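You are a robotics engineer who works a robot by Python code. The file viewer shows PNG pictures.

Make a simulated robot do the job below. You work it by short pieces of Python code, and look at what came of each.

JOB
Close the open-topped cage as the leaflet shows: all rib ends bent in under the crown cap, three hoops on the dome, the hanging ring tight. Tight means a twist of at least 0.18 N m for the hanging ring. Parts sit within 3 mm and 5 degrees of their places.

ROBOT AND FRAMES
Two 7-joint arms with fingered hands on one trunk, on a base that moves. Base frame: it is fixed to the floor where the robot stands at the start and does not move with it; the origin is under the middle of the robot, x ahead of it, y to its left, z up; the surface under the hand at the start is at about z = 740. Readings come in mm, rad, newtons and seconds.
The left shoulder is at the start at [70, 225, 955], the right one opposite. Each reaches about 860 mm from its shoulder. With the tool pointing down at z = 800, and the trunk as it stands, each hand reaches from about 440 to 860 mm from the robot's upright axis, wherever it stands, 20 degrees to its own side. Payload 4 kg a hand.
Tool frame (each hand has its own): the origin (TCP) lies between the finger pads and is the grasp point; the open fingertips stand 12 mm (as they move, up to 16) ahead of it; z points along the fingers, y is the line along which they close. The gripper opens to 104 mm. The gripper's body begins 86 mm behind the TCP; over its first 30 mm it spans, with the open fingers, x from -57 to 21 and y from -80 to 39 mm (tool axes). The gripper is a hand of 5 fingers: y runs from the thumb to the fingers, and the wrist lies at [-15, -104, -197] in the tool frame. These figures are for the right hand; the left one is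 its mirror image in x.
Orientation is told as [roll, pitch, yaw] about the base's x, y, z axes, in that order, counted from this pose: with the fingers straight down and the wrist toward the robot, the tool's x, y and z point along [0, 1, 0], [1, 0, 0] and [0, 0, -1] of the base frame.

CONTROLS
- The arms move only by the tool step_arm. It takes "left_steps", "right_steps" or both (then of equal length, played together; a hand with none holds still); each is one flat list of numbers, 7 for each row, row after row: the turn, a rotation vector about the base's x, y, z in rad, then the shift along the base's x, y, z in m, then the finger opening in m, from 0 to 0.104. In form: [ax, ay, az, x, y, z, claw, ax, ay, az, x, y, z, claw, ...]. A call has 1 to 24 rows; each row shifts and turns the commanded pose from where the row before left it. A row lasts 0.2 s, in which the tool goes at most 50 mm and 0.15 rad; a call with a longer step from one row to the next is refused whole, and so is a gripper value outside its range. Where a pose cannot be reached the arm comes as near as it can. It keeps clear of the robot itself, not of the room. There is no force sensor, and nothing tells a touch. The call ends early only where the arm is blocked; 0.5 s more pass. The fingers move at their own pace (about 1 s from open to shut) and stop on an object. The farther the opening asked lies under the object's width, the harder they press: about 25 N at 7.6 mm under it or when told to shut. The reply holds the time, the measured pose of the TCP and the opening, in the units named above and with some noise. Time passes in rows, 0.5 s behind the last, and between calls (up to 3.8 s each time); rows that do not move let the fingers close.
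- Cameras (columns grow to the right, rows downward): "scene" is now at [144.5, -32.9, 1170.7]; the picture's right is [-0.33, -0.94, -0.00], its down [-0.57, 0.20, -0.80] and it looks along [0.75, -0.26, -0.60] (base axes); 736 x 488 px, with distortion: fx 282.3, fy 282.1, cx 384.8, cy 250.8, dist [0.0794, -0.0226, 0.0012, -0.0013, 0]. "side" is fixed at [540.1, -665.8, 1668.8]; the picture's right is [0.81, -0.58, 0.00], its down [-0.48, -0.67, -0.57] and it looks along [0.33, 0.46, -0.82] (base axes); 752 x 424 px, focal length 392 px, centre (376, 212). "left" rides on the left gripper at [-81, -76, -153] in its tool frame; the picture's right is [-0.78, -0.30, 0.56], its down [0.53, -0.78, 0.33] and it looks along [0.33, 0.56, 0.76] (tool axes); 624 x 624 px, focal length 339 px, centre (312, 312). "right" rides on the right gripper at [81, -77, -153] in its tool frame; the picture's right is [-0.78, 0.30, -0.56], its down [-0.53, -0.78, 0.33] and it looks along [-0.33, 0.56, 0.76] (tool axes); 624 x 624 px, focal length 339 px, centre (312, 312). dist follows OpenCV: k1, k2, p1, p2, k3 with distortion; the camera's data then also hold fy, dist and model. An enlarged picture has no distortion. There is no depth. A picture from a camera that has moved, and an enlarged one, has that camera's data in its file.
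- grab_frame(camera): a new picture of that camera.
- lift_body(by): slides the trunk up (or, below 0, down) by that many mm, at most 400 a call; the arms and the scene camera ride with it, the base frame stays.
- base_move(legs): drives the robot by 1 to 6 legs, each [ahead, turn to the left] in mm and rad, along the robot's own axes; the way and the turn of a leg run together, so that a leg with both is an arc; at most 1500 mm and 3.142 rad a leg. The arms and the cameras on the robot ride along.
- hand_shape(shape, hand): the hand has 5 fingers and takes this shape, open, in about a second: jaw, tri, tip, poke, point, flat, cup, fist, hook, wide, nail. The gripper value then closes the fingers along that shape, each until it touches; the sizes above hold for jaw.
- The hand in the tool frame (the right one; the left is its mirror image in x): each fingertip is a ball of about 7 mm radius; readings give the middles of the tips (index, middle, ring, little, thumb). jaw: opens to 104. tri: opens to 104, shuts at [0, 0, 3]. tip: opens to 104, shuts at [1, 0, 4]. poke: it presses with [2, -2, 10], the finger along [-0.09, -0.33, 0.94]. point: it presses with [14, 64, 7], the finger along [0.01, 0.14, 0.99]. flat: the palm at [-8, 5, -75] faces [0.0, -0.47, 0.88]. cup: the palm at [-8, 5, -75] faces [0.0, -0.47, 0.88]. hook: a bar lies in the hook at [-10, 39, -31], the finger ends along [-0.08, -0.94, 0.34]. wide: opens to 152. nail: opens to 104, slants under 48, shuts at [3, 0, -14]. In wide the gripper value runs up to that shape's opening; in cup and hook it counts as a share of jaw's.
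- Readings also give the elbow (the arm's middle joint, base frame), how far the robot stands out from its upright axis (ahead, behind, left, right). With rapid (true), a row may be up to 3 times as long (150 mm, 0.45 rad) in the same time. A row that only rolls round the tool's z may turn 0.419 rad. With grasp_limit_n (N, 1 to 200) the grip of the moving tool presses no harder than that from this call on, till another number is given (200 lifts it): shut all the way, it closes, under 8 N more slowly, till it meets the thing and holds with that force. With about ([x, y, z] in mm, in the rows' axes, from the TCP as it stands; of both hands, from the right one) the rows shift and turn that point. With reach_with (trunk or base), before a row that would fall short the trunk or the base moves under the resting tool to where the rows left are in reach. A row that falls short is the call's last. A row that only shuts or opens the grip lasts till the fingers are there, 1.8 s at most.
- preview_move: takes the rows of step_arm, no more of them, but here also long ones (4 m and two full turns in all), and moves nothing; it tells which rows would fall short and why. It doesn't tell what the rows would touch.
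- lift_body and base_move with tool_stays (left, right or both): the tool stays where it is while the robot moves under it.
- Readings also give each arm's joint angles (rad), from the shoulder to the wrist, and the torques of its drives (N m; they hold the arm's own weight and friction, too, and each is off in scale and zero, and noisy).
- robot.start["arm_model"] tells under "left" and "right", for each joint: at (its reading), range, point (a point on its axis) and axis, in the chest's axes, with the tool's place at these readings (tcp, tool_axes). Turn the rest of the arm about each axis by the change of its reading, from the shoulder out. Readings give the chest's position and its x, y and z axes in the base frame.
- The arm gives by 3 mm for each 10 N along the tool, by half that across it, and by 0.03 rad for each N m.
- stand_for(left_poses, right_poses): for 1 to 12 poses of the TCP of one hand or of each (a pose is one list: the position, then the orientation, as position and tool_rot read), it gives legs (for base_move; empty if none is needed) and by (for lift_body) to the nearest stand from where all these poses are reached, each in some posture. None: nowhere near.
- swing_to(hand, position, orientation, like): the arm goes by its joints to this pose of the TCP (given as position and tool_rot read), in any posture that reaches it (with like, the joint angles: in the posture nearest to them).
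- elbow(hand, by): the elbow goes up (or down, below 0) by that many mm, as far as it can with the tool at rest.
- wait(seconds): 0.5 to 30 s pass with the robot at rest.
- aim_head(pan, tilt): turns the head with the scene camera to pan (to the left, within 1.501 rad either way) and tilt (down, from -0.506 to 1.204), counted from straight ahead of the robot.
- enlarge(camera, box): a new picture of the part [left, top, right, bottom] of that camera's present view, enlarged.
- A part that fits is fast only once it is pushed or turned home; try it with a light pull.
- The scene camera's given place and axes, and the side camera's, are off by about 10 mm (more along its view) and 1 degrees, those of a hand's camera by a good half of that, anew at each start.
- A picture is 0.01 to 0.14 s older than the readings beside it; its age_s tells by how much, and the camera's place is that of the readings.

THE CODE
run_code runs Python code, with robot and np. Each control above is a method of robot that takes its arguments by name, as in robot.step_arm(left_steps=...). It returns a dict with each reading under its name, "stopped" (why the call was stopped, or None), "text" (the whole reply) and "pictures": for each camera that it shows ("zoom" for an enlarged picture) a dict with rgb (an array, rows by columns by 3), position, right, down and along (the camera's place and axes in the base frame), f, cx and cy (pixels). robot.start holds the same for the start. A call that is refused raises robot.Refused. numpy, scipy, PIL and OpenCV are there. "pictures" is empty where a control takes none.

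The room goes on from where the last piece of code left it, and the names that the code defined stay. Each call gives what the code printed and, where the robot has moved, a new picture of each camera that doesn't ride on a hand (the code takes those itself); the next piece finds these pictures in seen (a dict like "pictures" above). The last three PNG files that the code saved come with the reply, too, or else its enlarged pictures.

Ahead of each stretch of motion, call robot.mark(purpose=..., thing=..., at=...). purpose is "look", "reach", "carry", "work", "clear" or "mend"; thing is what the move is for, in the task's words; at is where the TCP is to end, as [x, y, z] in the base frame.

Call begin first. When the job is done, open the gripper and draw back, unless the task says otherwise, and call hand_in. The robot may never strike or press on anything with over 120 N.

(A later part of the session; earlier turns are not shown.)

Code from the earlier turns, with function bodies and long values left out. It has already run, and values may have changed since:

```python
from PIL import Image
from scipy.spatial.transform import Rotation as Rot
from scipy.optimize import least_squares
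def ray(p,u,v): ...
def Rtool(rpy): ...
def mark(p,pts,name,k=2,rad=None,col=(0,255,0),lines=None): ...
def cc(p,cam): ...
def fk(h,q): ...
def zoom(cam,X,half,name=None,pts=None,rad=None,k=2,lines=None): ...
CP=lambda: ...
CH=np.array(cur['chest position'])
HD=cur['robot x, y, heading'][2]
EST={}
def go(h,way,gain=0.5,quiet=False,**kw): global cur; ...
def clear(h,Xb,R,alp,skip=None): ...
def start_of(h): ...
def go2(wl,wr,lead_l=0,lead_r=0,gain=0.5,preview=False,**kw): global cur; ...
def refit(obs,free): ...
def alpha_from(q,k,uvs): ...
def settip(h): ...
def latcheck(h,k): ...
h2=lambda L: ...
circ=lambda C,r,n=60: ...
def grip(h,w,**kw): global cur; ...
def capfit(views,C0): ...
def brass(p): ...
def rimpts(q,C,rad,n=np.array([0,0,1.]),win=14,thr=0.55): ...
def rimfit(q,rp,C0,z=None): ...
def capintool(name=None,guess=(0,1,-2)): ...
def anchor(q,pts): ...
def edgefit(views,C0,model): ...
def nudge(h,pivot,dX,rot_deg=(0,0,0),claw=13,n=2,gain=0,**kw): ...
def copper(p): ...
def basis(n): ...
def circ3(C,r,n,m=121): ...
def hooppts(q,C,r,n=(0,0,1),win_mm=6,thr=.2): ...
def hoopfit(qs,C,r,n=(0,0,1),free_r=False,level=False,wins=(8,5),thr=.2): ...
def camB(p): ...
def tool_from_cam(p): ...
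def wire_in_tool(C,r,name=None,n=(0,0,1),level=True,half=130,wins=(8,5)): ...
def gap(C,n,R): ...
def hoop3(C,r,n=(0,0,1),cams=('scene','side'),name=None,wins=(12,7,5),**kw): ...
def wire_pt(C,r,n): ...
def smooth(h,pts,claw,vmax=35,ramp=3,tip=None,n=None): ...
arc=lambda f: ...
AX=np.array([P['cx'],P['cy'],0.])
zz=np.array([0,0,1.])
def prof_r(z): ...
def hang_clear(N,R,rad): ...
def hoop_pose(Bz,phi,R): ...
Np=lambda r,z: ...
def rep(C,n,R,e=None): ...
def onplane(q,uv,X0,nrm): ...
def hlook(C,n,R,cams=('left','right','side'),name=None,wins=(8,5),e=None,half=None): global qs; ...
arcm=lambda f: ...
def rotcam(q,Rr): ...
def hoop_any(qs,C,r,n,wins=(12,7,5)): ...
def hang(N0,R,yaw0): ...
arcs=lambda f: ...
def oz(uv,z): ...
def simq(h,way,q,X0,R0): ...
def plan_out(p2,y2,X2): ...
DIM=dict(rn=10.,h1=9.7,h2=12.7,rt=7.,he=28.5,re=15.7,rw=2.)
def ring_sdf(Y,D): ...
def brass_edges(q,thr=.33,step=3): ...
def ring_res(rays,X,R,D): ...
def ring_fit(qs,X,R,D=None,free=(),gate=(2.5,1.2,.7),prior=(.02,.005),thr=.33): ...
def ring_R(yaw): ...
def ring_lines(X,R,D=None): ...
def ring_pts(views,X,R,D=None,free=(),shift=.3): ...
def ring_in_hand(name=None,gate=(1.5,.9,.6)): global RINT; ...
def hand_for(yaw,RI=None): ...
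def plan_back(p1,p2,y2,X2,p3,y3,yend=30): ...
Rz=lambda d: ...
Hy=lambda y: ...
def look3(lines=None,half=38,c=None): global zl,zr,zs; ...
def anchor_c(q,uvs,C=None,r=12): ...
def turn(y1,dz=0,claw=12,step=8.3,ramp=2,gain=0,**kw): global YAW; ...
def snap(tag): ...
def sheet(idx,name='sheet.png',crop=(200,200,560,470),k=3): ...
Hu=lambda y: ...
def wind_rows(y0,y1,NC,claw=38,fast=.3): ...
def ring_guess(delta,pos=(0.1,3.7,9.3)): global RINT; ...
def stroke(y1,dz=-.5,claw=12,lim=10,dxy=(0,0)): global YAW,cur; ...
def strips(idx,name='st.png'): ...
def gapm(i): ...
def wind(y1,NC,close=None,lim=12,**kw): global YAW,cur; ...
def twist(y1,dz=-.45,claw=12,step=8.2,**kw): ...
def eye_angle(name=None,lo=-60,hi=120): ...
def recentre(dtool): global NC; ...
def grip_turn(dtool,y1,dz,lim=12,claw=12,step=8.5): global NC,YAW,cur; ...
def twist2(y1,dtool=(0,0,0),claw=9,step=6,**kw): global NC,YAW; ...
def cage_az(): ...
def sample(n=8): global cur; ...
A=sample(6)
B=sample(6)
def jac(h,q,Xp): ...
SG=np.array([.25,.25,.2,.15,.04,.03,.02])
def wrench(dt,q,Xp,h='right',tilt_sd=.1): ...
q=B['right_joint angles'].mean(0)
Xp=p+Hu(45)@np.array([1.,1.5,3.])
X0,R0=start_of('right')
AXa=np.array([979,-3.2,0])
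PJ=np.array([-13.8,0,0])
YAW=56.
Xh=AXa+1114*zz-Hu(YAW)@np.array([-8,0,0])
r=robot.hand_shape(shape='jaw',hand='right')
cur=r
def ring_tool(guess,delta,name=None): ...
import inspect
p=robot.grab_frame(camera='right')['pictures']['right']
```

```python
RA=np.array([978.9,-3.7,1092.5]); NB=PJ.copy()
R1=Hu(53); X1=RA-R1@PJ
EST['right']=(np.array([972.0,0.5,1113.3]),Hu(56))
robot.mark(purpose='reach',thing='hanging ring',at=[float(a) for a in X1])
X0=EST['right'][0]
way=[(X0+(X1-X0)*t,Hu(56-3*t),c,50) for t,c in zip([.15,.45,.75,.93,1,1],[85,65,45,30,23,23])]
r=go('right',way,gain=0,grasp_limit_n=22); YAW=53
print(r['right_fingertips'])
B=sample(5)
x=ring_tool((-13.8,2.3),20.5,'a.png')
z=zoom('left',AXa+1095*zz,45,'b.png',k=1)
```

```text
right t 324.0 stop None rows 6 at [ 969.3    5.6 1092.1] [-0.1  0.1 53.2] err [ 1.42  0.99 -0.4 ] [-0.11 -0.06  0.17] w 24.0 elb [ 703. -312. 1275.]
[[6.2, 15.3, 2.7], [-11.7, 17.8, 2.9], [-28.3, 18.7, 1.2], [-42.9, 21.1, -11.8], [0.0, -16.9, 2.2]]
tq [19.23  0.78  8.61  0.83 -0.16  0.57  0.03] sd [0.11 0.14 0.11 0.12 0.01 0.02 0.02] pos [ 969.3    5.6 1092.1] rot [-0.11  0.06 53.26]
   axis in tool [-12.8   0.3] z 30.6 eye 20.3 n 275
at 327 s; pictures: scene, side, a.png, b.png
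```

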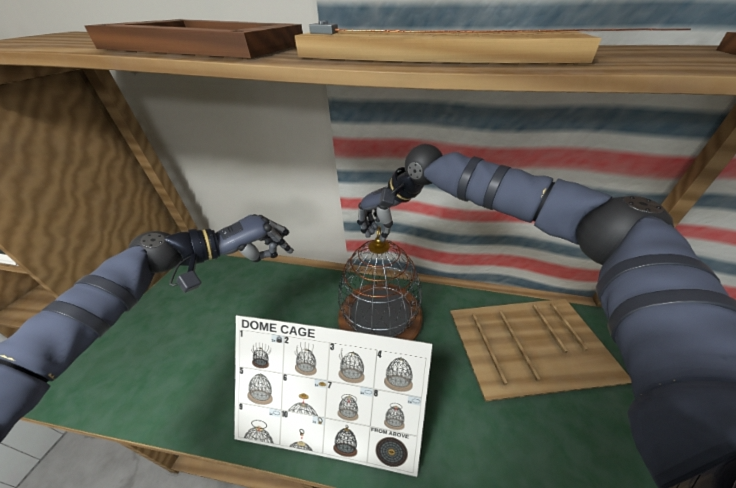

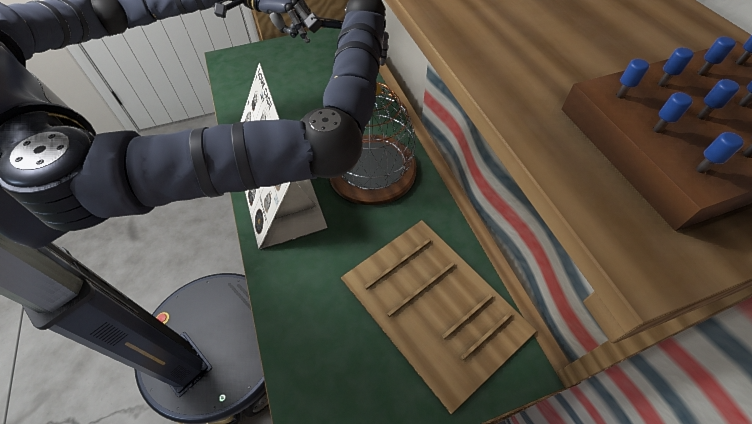

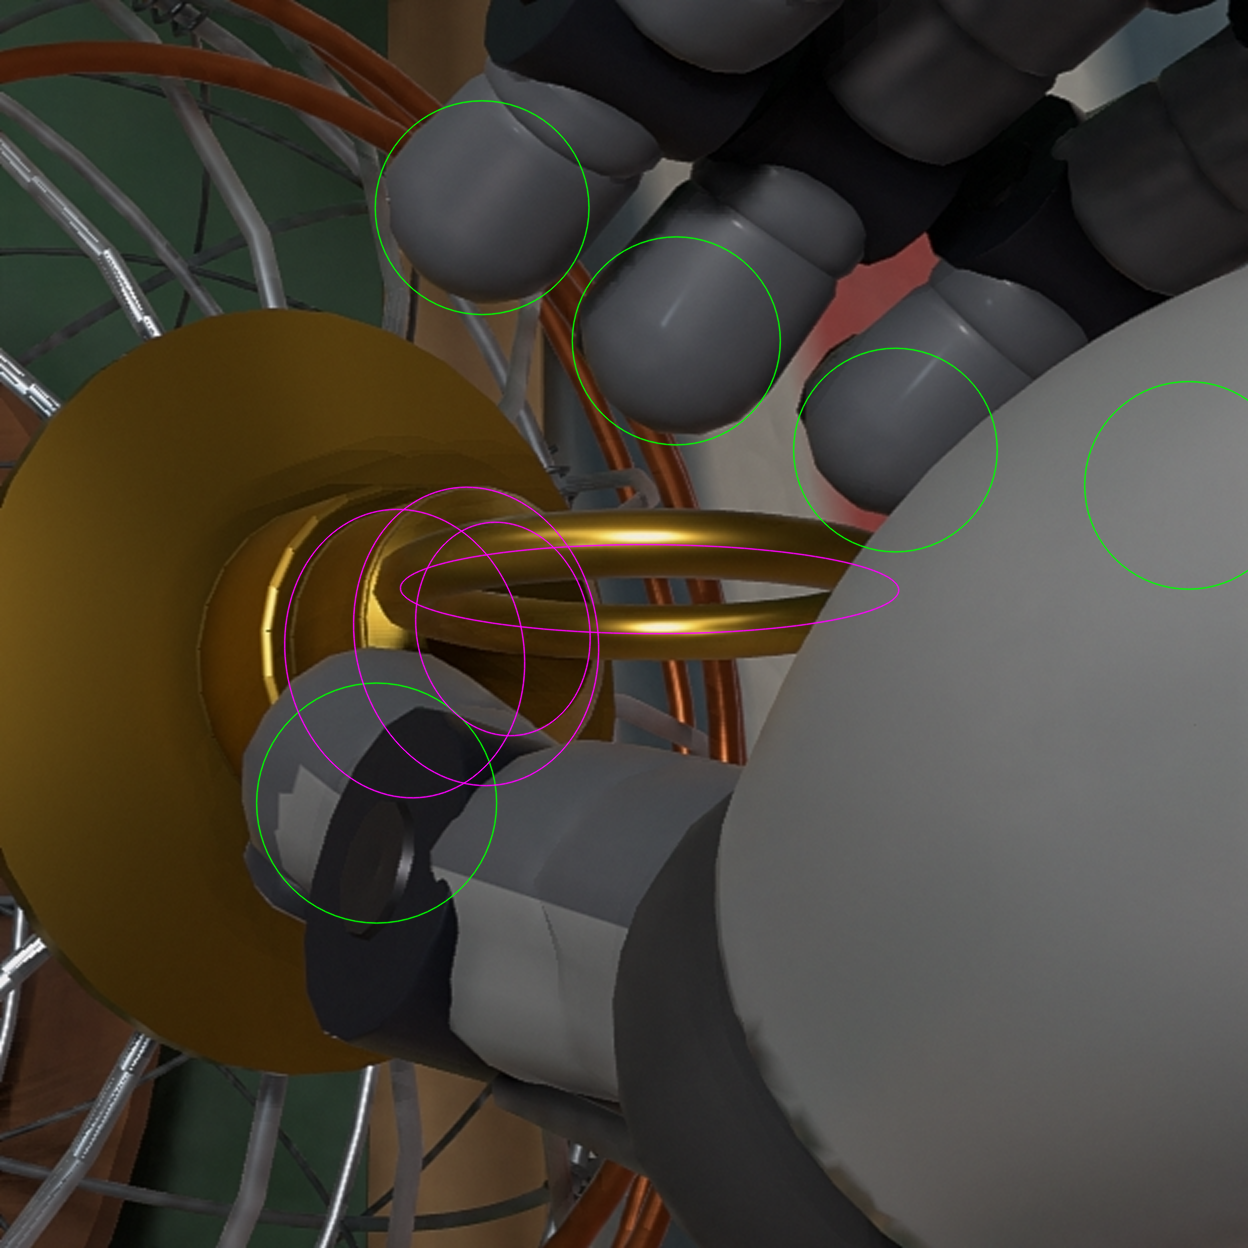

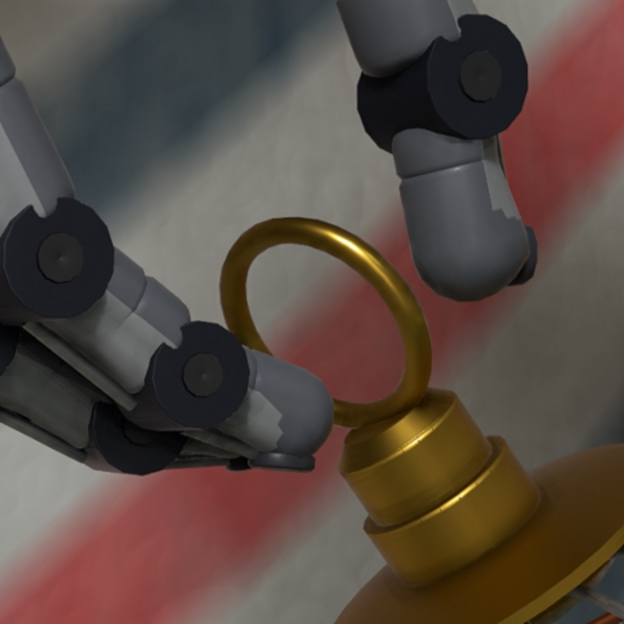

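```python
X0,R0=start_of('right'); D=R0@np.array([0.8,-3.0,0])
robot.mark(purpose='work',thing='hanging ring',at=[float(a) for a in X0+D])
r=go('right',[(X0+D*.6,R0,23,50),(X0+D,R0,19,50),(X0+D,R0,15,50),(X0+D,R0,15,50)],gain=0,grasp_limit_n=22)
print(r['right_fingertips'],r['right_joint torques'])
def meas(S,B):
    q=S['right_joint angles'].mean(0); J,p=jac('right',q,np.zeros(3)); Xp=p+Rtool(S['right_tool_rot'].mean(0))@PJ
    return wrench(S['right_joint torques'].mean(0)-B['right_joint torques'].mean(0),q,Xp)
S=sample(4); w=meas(S,B); print('F tool',(Hu(YAW).T@w[:3]).round(1))
x=ring_tool((-13.8,3.3),20.5,'a.png')
z=zoom('left',AXa+1095*zz,45,'b.png',k=1)
```

```text
right t 328.1 stop None rows 4 at [ 967.     3.2 1092.4] [-0.1  0.1 53.3] err [ 1.57  0.51 -0.1 ] [-0.11 -0.06  0.29] w 15.0 elb [ 702. -316. 1279.]
[[6.3, 14.8, 4.3], [-11.0, 13.9, 4.3], [-27.3, 15.2, 1.2], [-42.6, 17.4, -12.2], [-0.3, -15.7, 3.1]] [18.14, 0.68, 8.49, 0.81, -0.26, 0.45, 0.08]
tq [18.9   0.97  8.46  0.63 -0.2   0.41  0.04] sd [0.18 0.15 0.13 0.24 0.01 0.05 0.03] pos [ 966.95    3.12 1092.15] rot [-0.11  0.06 53.29]
F [-0.1 -0.6 -0.3] M [-0.01  0.03 -0.01] sd Mz 0.051 resid [-0.06 -0.12  0.11 -0.07  0.   -0.   -0.  ]
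F tool [-0.2 -0.5  0.3]
   axis in tool [-14.1   3.1] z 29.8 eye 19.6 n 252
at 330 s; pictures: scene, side, a.png, b.png
```

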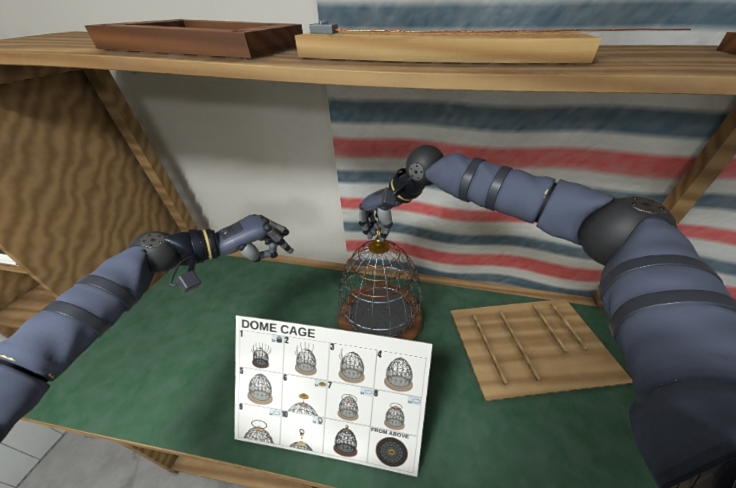

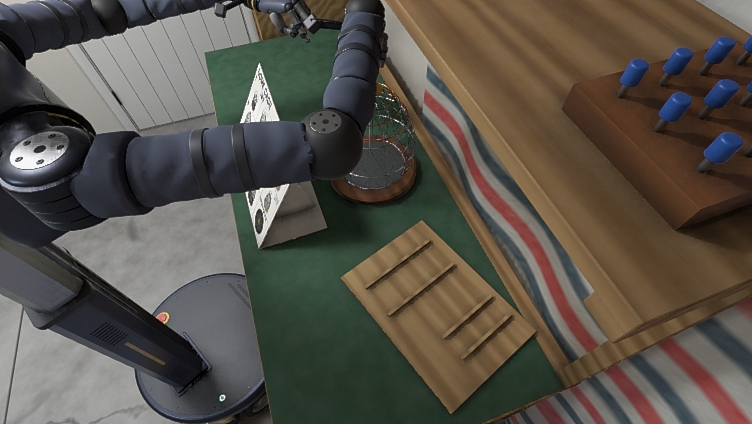

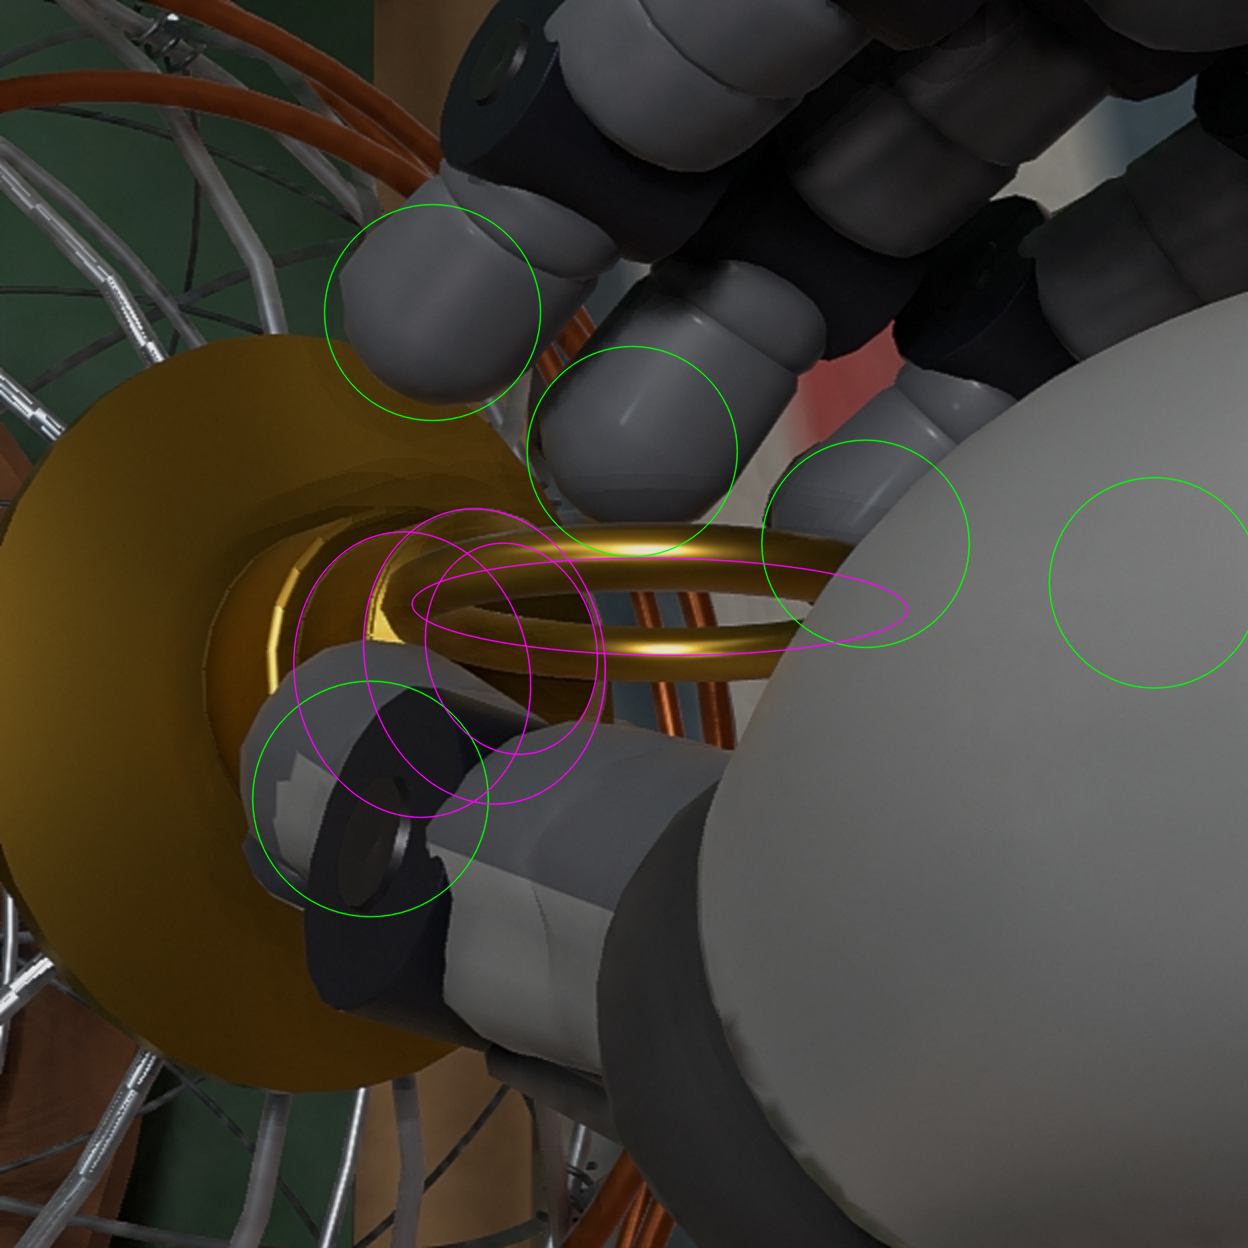

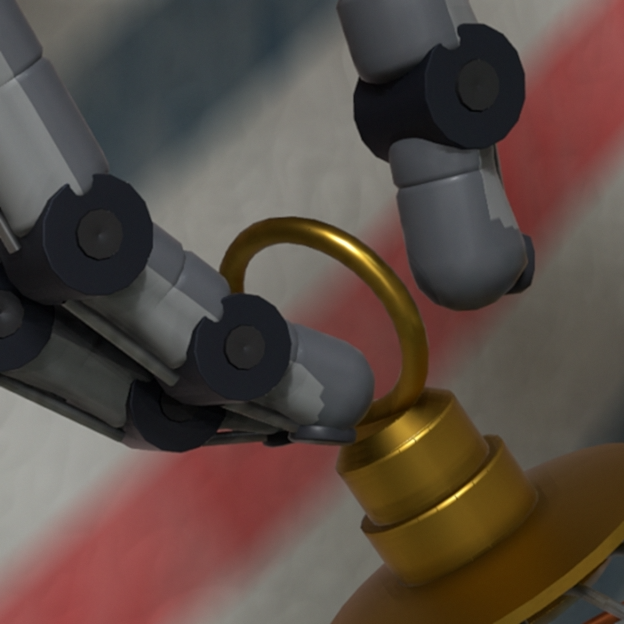

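```python
B0=B; B={k:np.concatenate([B0[k],S[k]]) for k in B0}
BS=S
r=twist2(50,(0,0.6,0),claw=11,step=1.5,grasp_limit_n=22)
S=sample(4); w=meas(S,BS); print('F tool',(Hu(YAW).T@w[:3]).round(1)); print(cur['right_fingertips'],cur['right_grip_width'])
x=ring_tool((-14,2.6),23,'a.png')
z=zoom('left',AXa+1095*zz,45,'b.png',k=1)
```

```text
right t 331.2 stop None rows 3 at [ 967.1    3.1 1092.4] [-0.1  0.1 50.4] err [ 0.85 -0.64 -0.1 ] [-0.12 -0.05  0.36] w 10.2 elb [ 702. -314. 1281.]
  tips [[6.2, 10.4, 2.7], [-11.0, 12.4, 4.5]] [0.4, -11.0, 3.0] tq [19.26, 0.21, 8.81, 0.57, -0.21, 0.61, 0.06]
tq [18.97  0.38  8.65  0.74 -0.21  0.6   0.07] sd [0.37 0.23 0.14 0.18 0.02 0.13 0.01] pos [ 966.9     3.45 1092.3 ] rot [-0.01  0.07 50.45]
F [ 0.6  1.1 -0.1] M [-0.05 -0.02 -0.07] sd Mz 0.05 resid [-0.02 -0.1   0.05  0.03 -0.01 -0.    0.  ]
F tool [0.3 1.2 0.1]
[[6.5, 12.8, 3.5], [-10.7, 13.2, 3.5], [-27.1, 14.9, 1.4], [-41.9, 10.4, -12.2], [-0.5, -11.9, 2.6]] 10.2
   axis in tool [-13.    2.6] z 29.3 eye 20.3 n 242
at 333 s; pictures: scene, side, a.png, b.png
```

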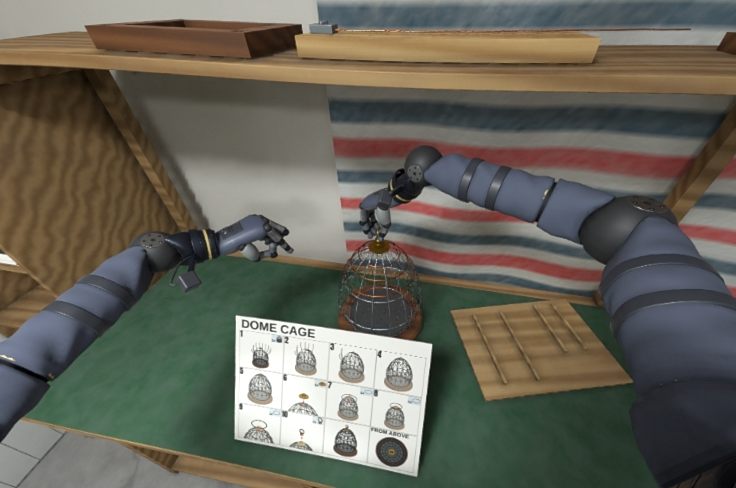

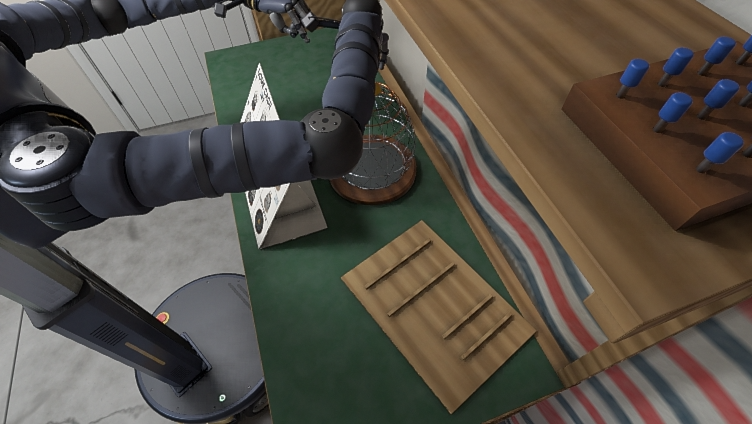

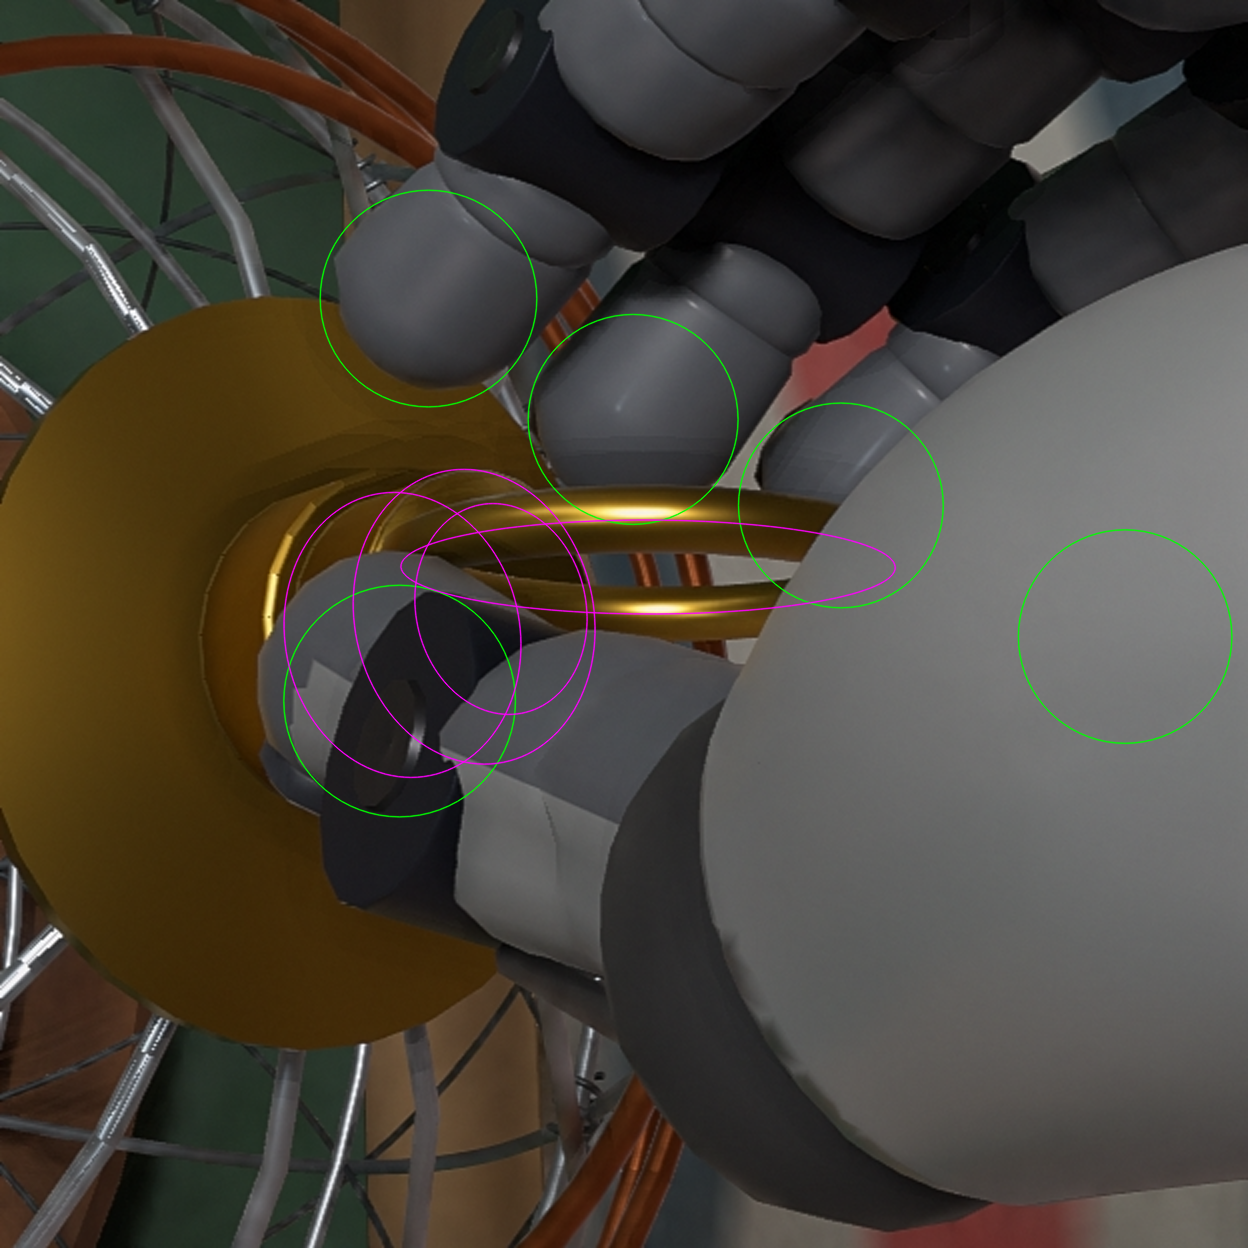

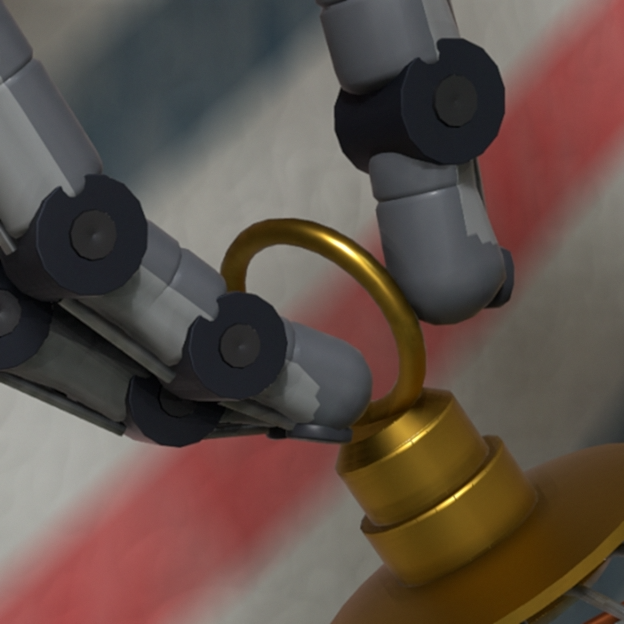

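```python
r=twist2(40,(0,-0.2,0),claw=11,step=2.5,grasp_limit_n=22)
S=sample(5); w=meas(S,BS); print('F tool',(Hu(YAW).T@w[:3]).round(1)); print(cur['right_fingertips'],cur['right_grip_width'])
x=ring_tool((-13,2.6),24,'a.png'); print('eye world',x[2]+np.degrees(S['right_tool_rot'].mean(0)[2]))
z=zoom('left',AXa+1095*zz,45,'b.png',k=1)
```

```text
right t 334.7 stop None rows 5 at [ 968.5    7.1 1091.3] [-0.1  0.1 40.3] err [ 0.68  1.82 -1.2 ] [-0.08  0.01  0.28] w 9.8 elb [ 701. -314. 1292.]
  tips [[6.5, 12.8, 3.5], [-10.7, 13.2, 3.5]] [0.3, -13.5, 3.7] tq [18.82, 0.83, 8.33, 0.48, -0.52, 0.27, 0.11]
tq [19.06  0.73  8.93  0.31 -0.49  0.57  0.07] sd [0.14 0.24 0.1  0.18 0.04 0.02 0.02] pos [ 968.56    6.74 1091.26] rot [ 0.    0.   40.16]
F [1.4 0.7 0.1] M [-0.12 -0.06 -0.14] sd Mz 0.049 resid [-0.22 -0.22  0.27  0.07 -0.03 -0.01  0.  ]
F tool [-0.4  1.5 -0.1]
[[6.5, 12.8, 3.5], [-10.7, 13.2, 3.5], [-27.8, 18.1, 1.2], [-41.9, 10.4, -12.2], [0.5, -13.4, 2.9]] 11.5
   axis in tool [-8.6  3.7] z 28.8 eye 26.3 n 192
eye world 66.5077816959484
at 337 s; pictures: scene, side, a.png, b.png
```

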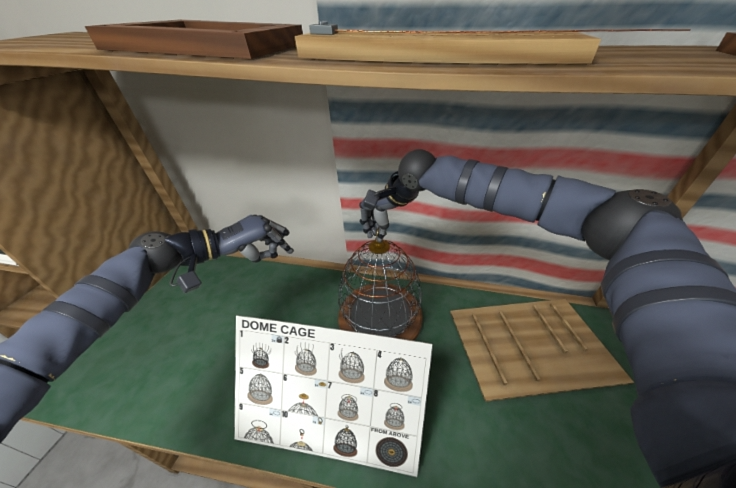

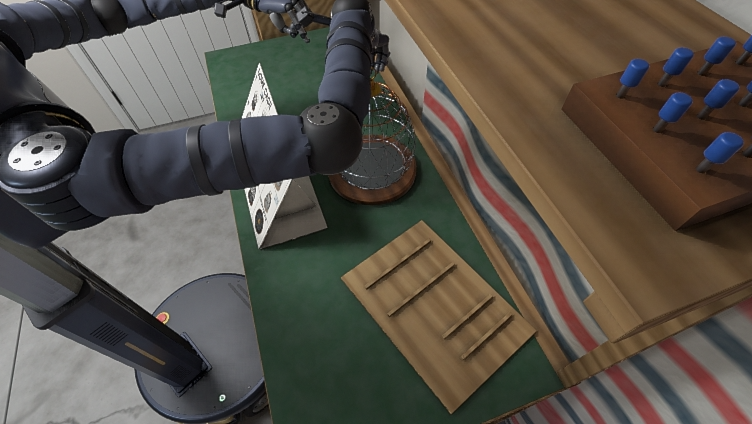

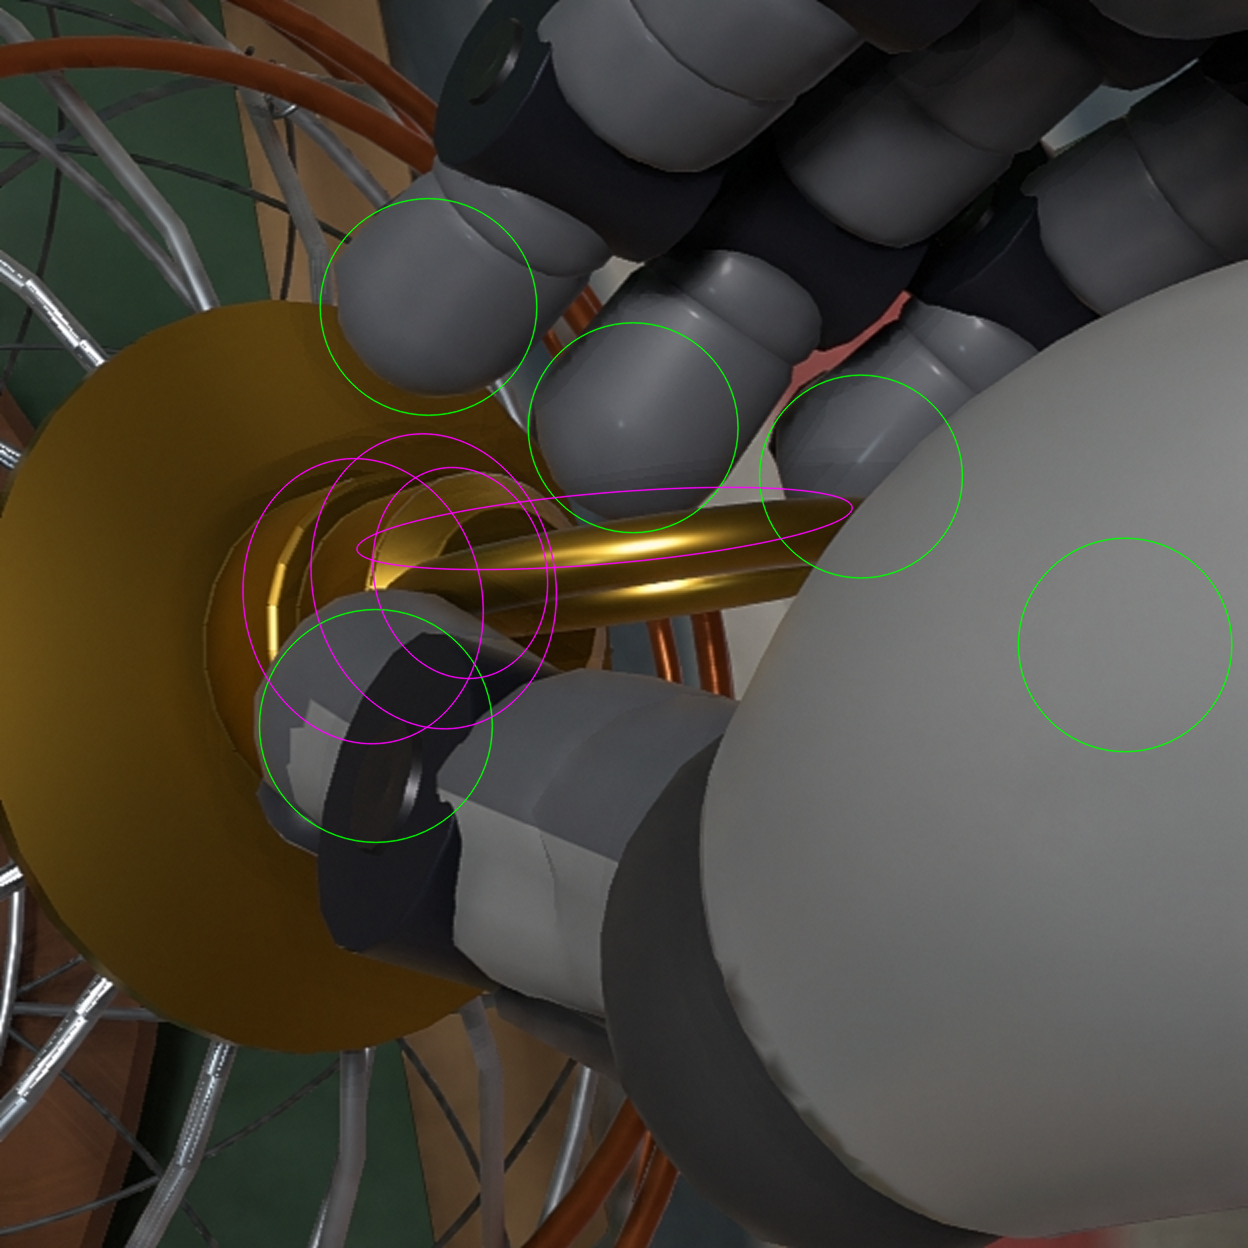

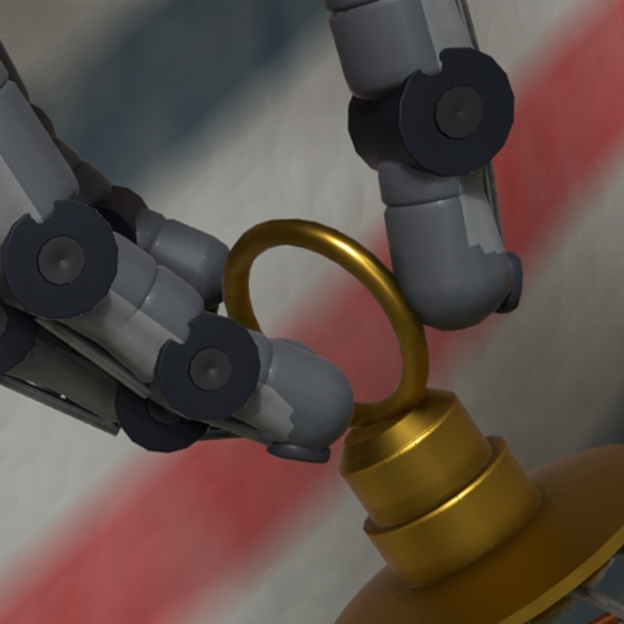

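```python
S2=S
np.set_printoptions(precision=3,suppress=True,linewidth=170)
for o in (BS,S2):
    q=o['right_joint angles'].mean(0); J,p=jac('right',q,np.zeros(3)); Xp=p+Rtool(o['right_tool_rot'].mean(0))@PJ; J,p=jac('right',q,Xp); print(q); print(J)
def find(o,path,depth=0,out=None):
    if isinstance(o,dict):
        if 'right_joint torques' in o: out.append((path,o)); return
        if depth<2:
            for k,v in list(o.items())[:500]: find(v,path+'.'+str(k),depth+1,out)
    elif isinstance(o,(list,tuple)) and depth<3:
        for i,v in enumerate(o[:500]): find(v,path+'[%d]'%i,depth+1,out)
out=[]
for k,v in list(globals().items()):
    if not k.startswith('_') and k!='out': find(v,k,0,out)
for pth,o in out:
    a=np.atleast_2d(o['right_joint angles']); print(pth,len(a),a.mean(0),np.atleast_2d(o['right_joint torques']).mean(0),o.get('time'))
```

```text
[ 1.541  0.679 -1.51   1.36   1.578 -0.96  -0.066]
[[ 0.19   0.038  0.6    0.196 -0.981  0.   ]
 [ 0.176 -0.582 -0.002 -0.029 -0.006 -1.   ]
 [ 0.094  0.158  0.422  0.886 -0.464 -0.023]
 [-0.301  0.275  0.013  0.001 -0.048  0.999]
 [-0.154  0.128  0.007  0.639  0.768  0.036]
 [ 0.129  0.149  0.104  0.769 -0.638 -0.039]
 [-0.028  0.022  0.001  0.361  0.483 -0.797]]
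[ 1.585  0.679 -1.585  1.435  1.396 -0.946  0.312]
[[ 0.191  0.038  0.6    0.196 -0.981  0.   ]
 [ 0.173 -0.574  0.001  0.014  0.003 -1.   ]
 [ 0.088  0.179  0.421  0.886 -0.464  0.011]
 [-0.311  0.274 -0.005 -0.008  0.01   1.   ]
 [-0.161  0.114 -0.025  0.58   0.815 -0.004]
 [ 0.1    0.173  0.099  0.801 -0.569  0.185]
 [-0.022  0.028  0.001  0.46   0.387 -0.799]]
r 1 [ 1.585  0.677 -1.585  1.433  1.398 -0.946  0.311] [18.82  0.83  8.33  0.48 -0.52  0.27  0.11] 334.7
o 5 [ 1.585  0.679 -1.585  1.435  1.396 -0.946  0.312] [19.058  0.734  8.93   0.31  -0.488  0.572  0.07 ] None
st 1 [ 0.101  2.121  0.384  1.698  2.018 -1.304  0.319] [ 7.06 12.08  6.94 -3.05 -0.45  0.54  0.03] 0.0
cur 1 [ 1.585  0.679 -1.585  1.435  1.396 -0.946  0.312] [19.09  0.52  8.94  0.21 -0.49  0.58  0.06] 337.2
B 9 [ 1.542  0.674 -1.51   1.351  1.58  -0.961 -0.069] [19.084  0.863  8.54   0.743 -0.177  0.497  0.036] None
S 5 [ 1.585  0.679 -1.585  1.435  1.396 -0.946  0.312] [19.058  0.734  8.93   0.31  -0.488  0.572  0.07 ] None
BS 4 [ 1.541  0.679 -1.51   1.36   1.578 -0.96  -0.066] [18.902  0.968  8.457  0.633 -0.198  0.405  0.04 ] None
A 6 [ 1.541  0.688 -1.577  1.381  1.462 -0.894  0.148] [20.523  3.607  9.052 -0.88  -0.963  0.047 -0.075] None
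B0 5 [ 1.543  0.67  -1.51   1.344  1.581 -0.962 -0.072] [19.23   0.78   8.606  0.832 -0.16   0.57   0.032] None
S2 5 [ 1.585  0.679 -1.585  1.435  1.396 -0.946  0.312] [19.058  0.734  8.93   0.31  -0.488  0.572  0.07 ] None
at 337 s; pictures: none, as the robot has not moved
```

```python
def eye_left(yaw0,name=None,x0=None):
    z=zoom('left',AXa+1088*zz,32); q=cc(z,'left')
    uv,_=brass_edges(q); d=np.array([ray(q,*u)[1] for u in uv]); o=np.array(q['position'],float); t=np.linspace(0,2*np.pi,200,endpoint=False)
    rr,dd=np.array(q['right']),np.array(q['down'])
    def pose(x): return AX+1062.3*zz+rr*x[0]+dd*x[1],ring_R(x[2])
    def res(x):
        X,R=pose(x); Cc=X+R[:,2]*DIM['he']+DIM['re']*(np.cos(t)[:,None]*R[:,0]+np.sin(t)[:,None]*R[:,2])-o
        return np.sqrt(np.maximum((Cc**2).sum(1)[None]-(d@Cc.T)**2,0)).min(1)-DIM['rw']
    g0=(0,0) if x0 is None else x0[:2]; sp=np.arange(-5,5.1,1) if x0 is None else np.arange(-2,2.1,1)
    cand=sorted([(-np.exp(-(res([a,b,c])/.5)**2).sum(),[a,b,c]) for c in yaw0+np.arange(-12,13,4.) for a in g0[0]+sp for b in g0[1]+sp],key=lambda t:t[0])
    x=np.array(cand[0][1],float)
    for g in (1.,.6,.4):
        k=np.abs(res(x))<g; x=least_squares(lambda x:res(x)[k],x,loss='soft_l1',f_scale=.15).x
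    print('   left: shift',x[:2].round(2),'eye yaw',round(x[2],1),'n',int(k.sum()),'rms',res(x)[k].std().round(2))
    if name: mark(q,None,name,k=1,lines=ring_lines(*pose(x)))
    return x
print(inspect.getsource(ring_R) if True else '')
xl=eye_left(70,'a.png'); xl=eye_left(70,None,xl); xl=eye_left(70,None,xl)
```

```text
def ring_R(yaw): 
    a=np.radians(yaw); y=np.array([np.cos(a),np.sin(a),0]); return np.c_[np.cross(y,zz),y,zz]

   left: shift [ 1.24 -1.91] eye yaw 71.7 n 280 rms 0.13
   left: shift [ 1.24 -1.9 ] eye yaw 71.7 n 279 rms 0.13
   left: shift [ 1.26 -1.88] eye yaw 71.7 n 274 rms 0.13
at 337 s; pictures: a.png
```

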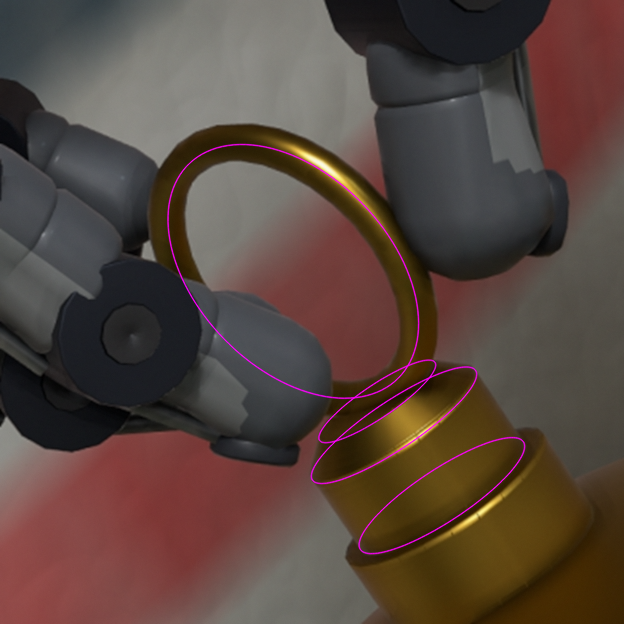

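```python
X0,R0=start_of('right'); D=R0@np.array([0,-1.3,0])+0.5*zz
robot.mark(purpose='work',thing='hanging ring',at=[float(a) for a in X0+D])
r=go('right',[(X0+D*.5,R0,7.5,50),(X0+D,R0,4,50),(X0+D,R0,4,50)],gain=0,grasp_limit_n=22)
print(r['right_fingertips'],r['right_joint torques'])
S3=sample(6); w=meas(S3,S2); print('F tool',(Hu(YAW).T@w[:3]).round(1)); print(cur['right_fingertips'],cur['right_grip_width'])
xl=eye_left(70,'b.png',xl)
z=zoom('right',AXa+1088*zz,40,'a.png',k=1)
```

```text
right t 338.6 stop None rows 3 at [ 965.5    3.3 1090.6] [ 0.1  0.2 40.2] err [-1.322 -1.147 -2.4  ] [-0.104  0.212  0.164] w 5.9 elb [ 699. -317. 1291.]
[[6.1, 4.3, 1.4], [-10.8, 5.9, 2.5], [-26.7, 19.4, 0.9], [-42.1, 8.8, -11.6], [1.1, -7.2, 2.0]] [21.58, 0.21, 10.86, -0.35, -0.91, 1.39, 0.2]
tq [20.753 -0.088 10.29  -0.228 -0.69   1.338  0.105] sd [0.524 0.167 0.164 0.11  0.053 0.105 0.037] pos [ 965.367    4.283 1091.667] rot [ 0.057  0.134 39.935]
F [2.9 2.  1.8] M [-0.001  0.074 -0.019] sd Mz 0.048 resid [ 0.06 -0.18  0.01 -0.16  0.02 -0.   -0.  ]
F tool [-0.3  3.5 -1.8]
[[6.2, 6.3, 3.3], [-11.4, 6.8, 3.0], [-28.5, 19.9, -0.4], [-42.1, 8.2, -11.8], [-0.3, -8.7, 3.2]] 3.9
   left: shift [ 1.21 -1.86] eye yaw 64.3 n 179 rms 0.14
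at 342 s; pictures: scene, side, b.png, a.png
```

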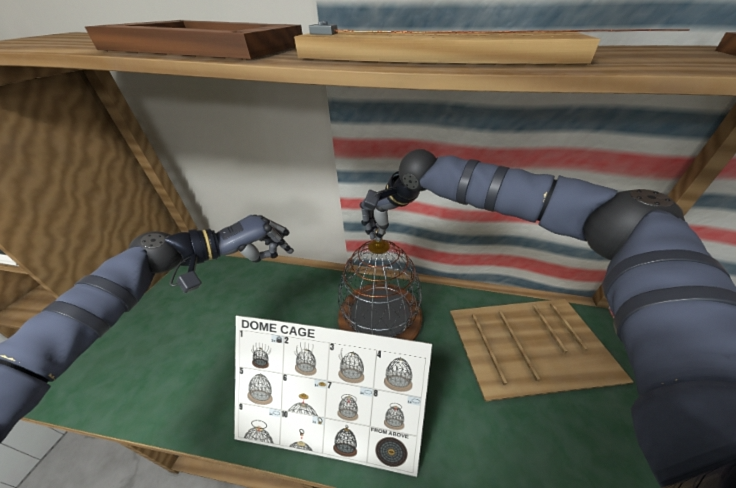

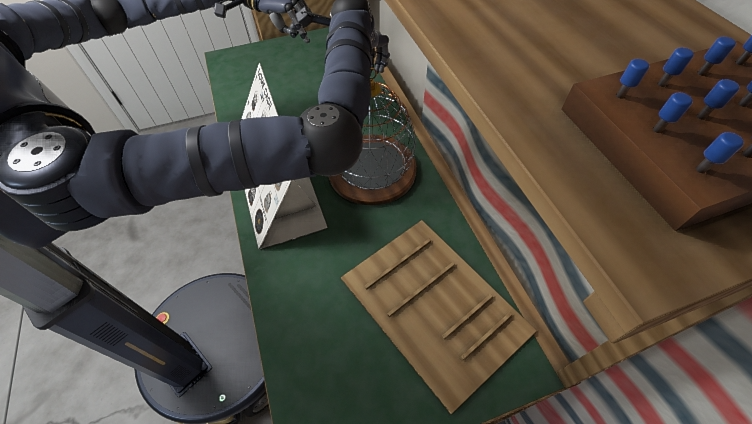

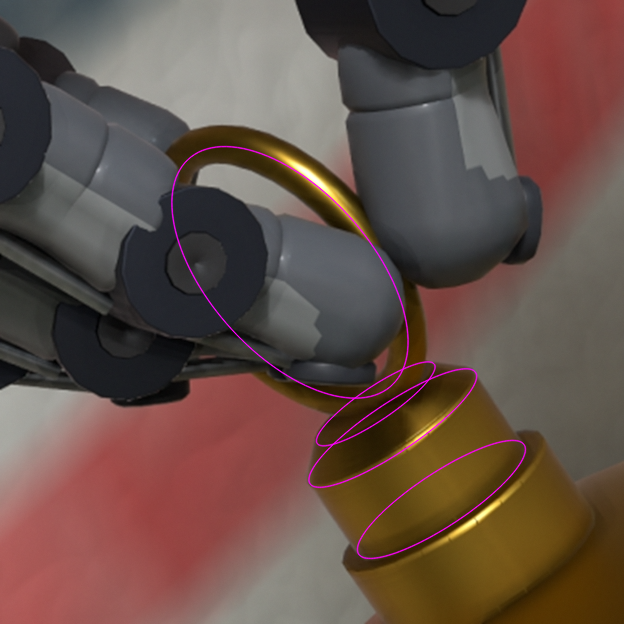

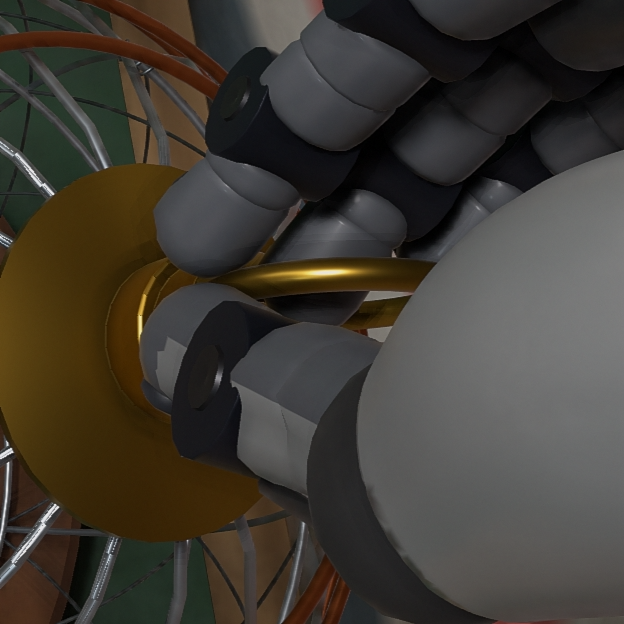

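```python
print(S3['right_joint torques']); print(S3['right_position'])
S4=sample(4); print(S4['right_joint torques']); w=meas(S4,S2); w=meas(S4,B); print(cur['right_fingertips'],cur['right_grip_width'])
xl=eye_left(64,None,xl)
print(cur['text'])
z=zoom('scene',AXa+1088*zz,70,'a.png',k=1)
```

```text
[[21.18 -0.26 10.52 -0.43 -0.66  1.34  0.14]
 [21.14 -0.12 10.38 -0.21 -0.71  1.48  0.15]
 [21.17 -0.33 10.4  -0.14 -0.75  1.3   0.13]
 [20.9   0.09 10.15 -0.09 -0.76  1.4   0.07]
 [20.36 -0.03 10.03 -0.21 -0.63  1.14  0.09]
 [19.77  0.12 10.26 -0.29 -0.63  1.37  0.05]]
[[ 965.5    4.4 1090.9]
 [ 965.3    4.3 1090.8]
 [ 965.3    4.5 1091.1]
 [ 965.3    4.3 1091.4]
 [ 965.5    4.2 1092.8]
 [ 965.3    4.  1093. ]]
tq [20.127 -0.13   9.922 -0.078 -0.597  1.172  0.088] sd [0.167 0.245 0.091 0.038 0.026 0.077 0.013] pos [ 965.925    3.4   1092.825] rot [ 0.     0.086 40.021]
[[20.31  0.09 10.   -0.04 -0.64  1.11  0.1 ]
 [20.21 -0.09  9.94 -0.04 -0.59  1.28  0.07]
 [19.86 -0.54  9.77 -0.11 -0.57  1.09  0.1 ]
 [20.13  0.02  9.98 -0.12 -0.59  1.21  0.08]]
F [2.3 1.8 1. ] M [-0.003  0.079  0.012] sd Mz 0.049 resid [ 0.01 -0.2   0.06 -0.18  0.02 -0.01 -0.  ]
F [3.7 2.3 1. ] M [-0.135  0.034 -0.151] sd Mz 0.049 resid [-0.25 -0.49  0.39 -0.14 -0.01 -0.02 -0.  ]
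[[6.7, 6.0, 2.9], [-10.9, 8.3, 2.9], [-27.4, 19.0, -0.2], [-42.7, 6.9, -11.9], [-0.5, -9.1, 2.9]] 3.8
   left: shift [ 1.28 -1.85] eye yaw 64.3 n 180 rms 0.14
time: 343.7
left_position: [926.8, 206.1, 1094.0]
left_tool_rot: [-0.003, -0.694, -1.045]
left_grip_width: 0.0
left_shape: poke
left_fingertips: [[-3.7, 0.1, 2.7], [8.8, -3.5, -47.1], [25.0, -7.9, -54.2], [37.0, -7.3, -60.7], [-5.1, -2.9, -41.5]]
left_joint angles: [1.103, 0.564, -1.058, 1.194, 2.281, -0.785, -1.225]
left_joint torques: [16.38, 1.44, 6.42, 2.71, 0.82, 0.37, 0.13]
left_elbow: [540.1, 470.8, 1164.9]
right_position: [965.8, 3.3, 1092.8]
right_tool_rot: [0.0, 0.003, 0.7]
right_grip_width: 3.8
right_shape: jaw
right_fingertips: [[6.7, 6.0, 2.9], [-10.9, 8.3, 2.9], [-27.4, 19.0, -0.2], [-42.7, 6.9, -11.9], [-0.5, -9.1, 2.9]]
right_joint angles: [1.587, 0.682, -1.583, 1.44, 1.396, -0.949, 0.314]
right_joint torques: [20.13, 0.02, 9.98, -0.12, -0.59, 1.21, 0.08]
right_elbow: [701.6, -315.3, 1290.5]
trunk travel left (down, up): [-781.0, 159.0]
robot x, y, heading: [287.7, 27.9, 0.197]
stands out: [725.0, 270.0, 465.0, 486.0]
chest position: [287.3, 28.0, 1286.7]
chest axes: [[0.9807, 0.1954, 0.0002], [-0.1954, 0.9807, 0.0003], [-0.0002, -0.0004, 1.0]]
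head pan, tilt: [-0.3, 0.719]
at 344 s; pictures: scene, side, a.png
```

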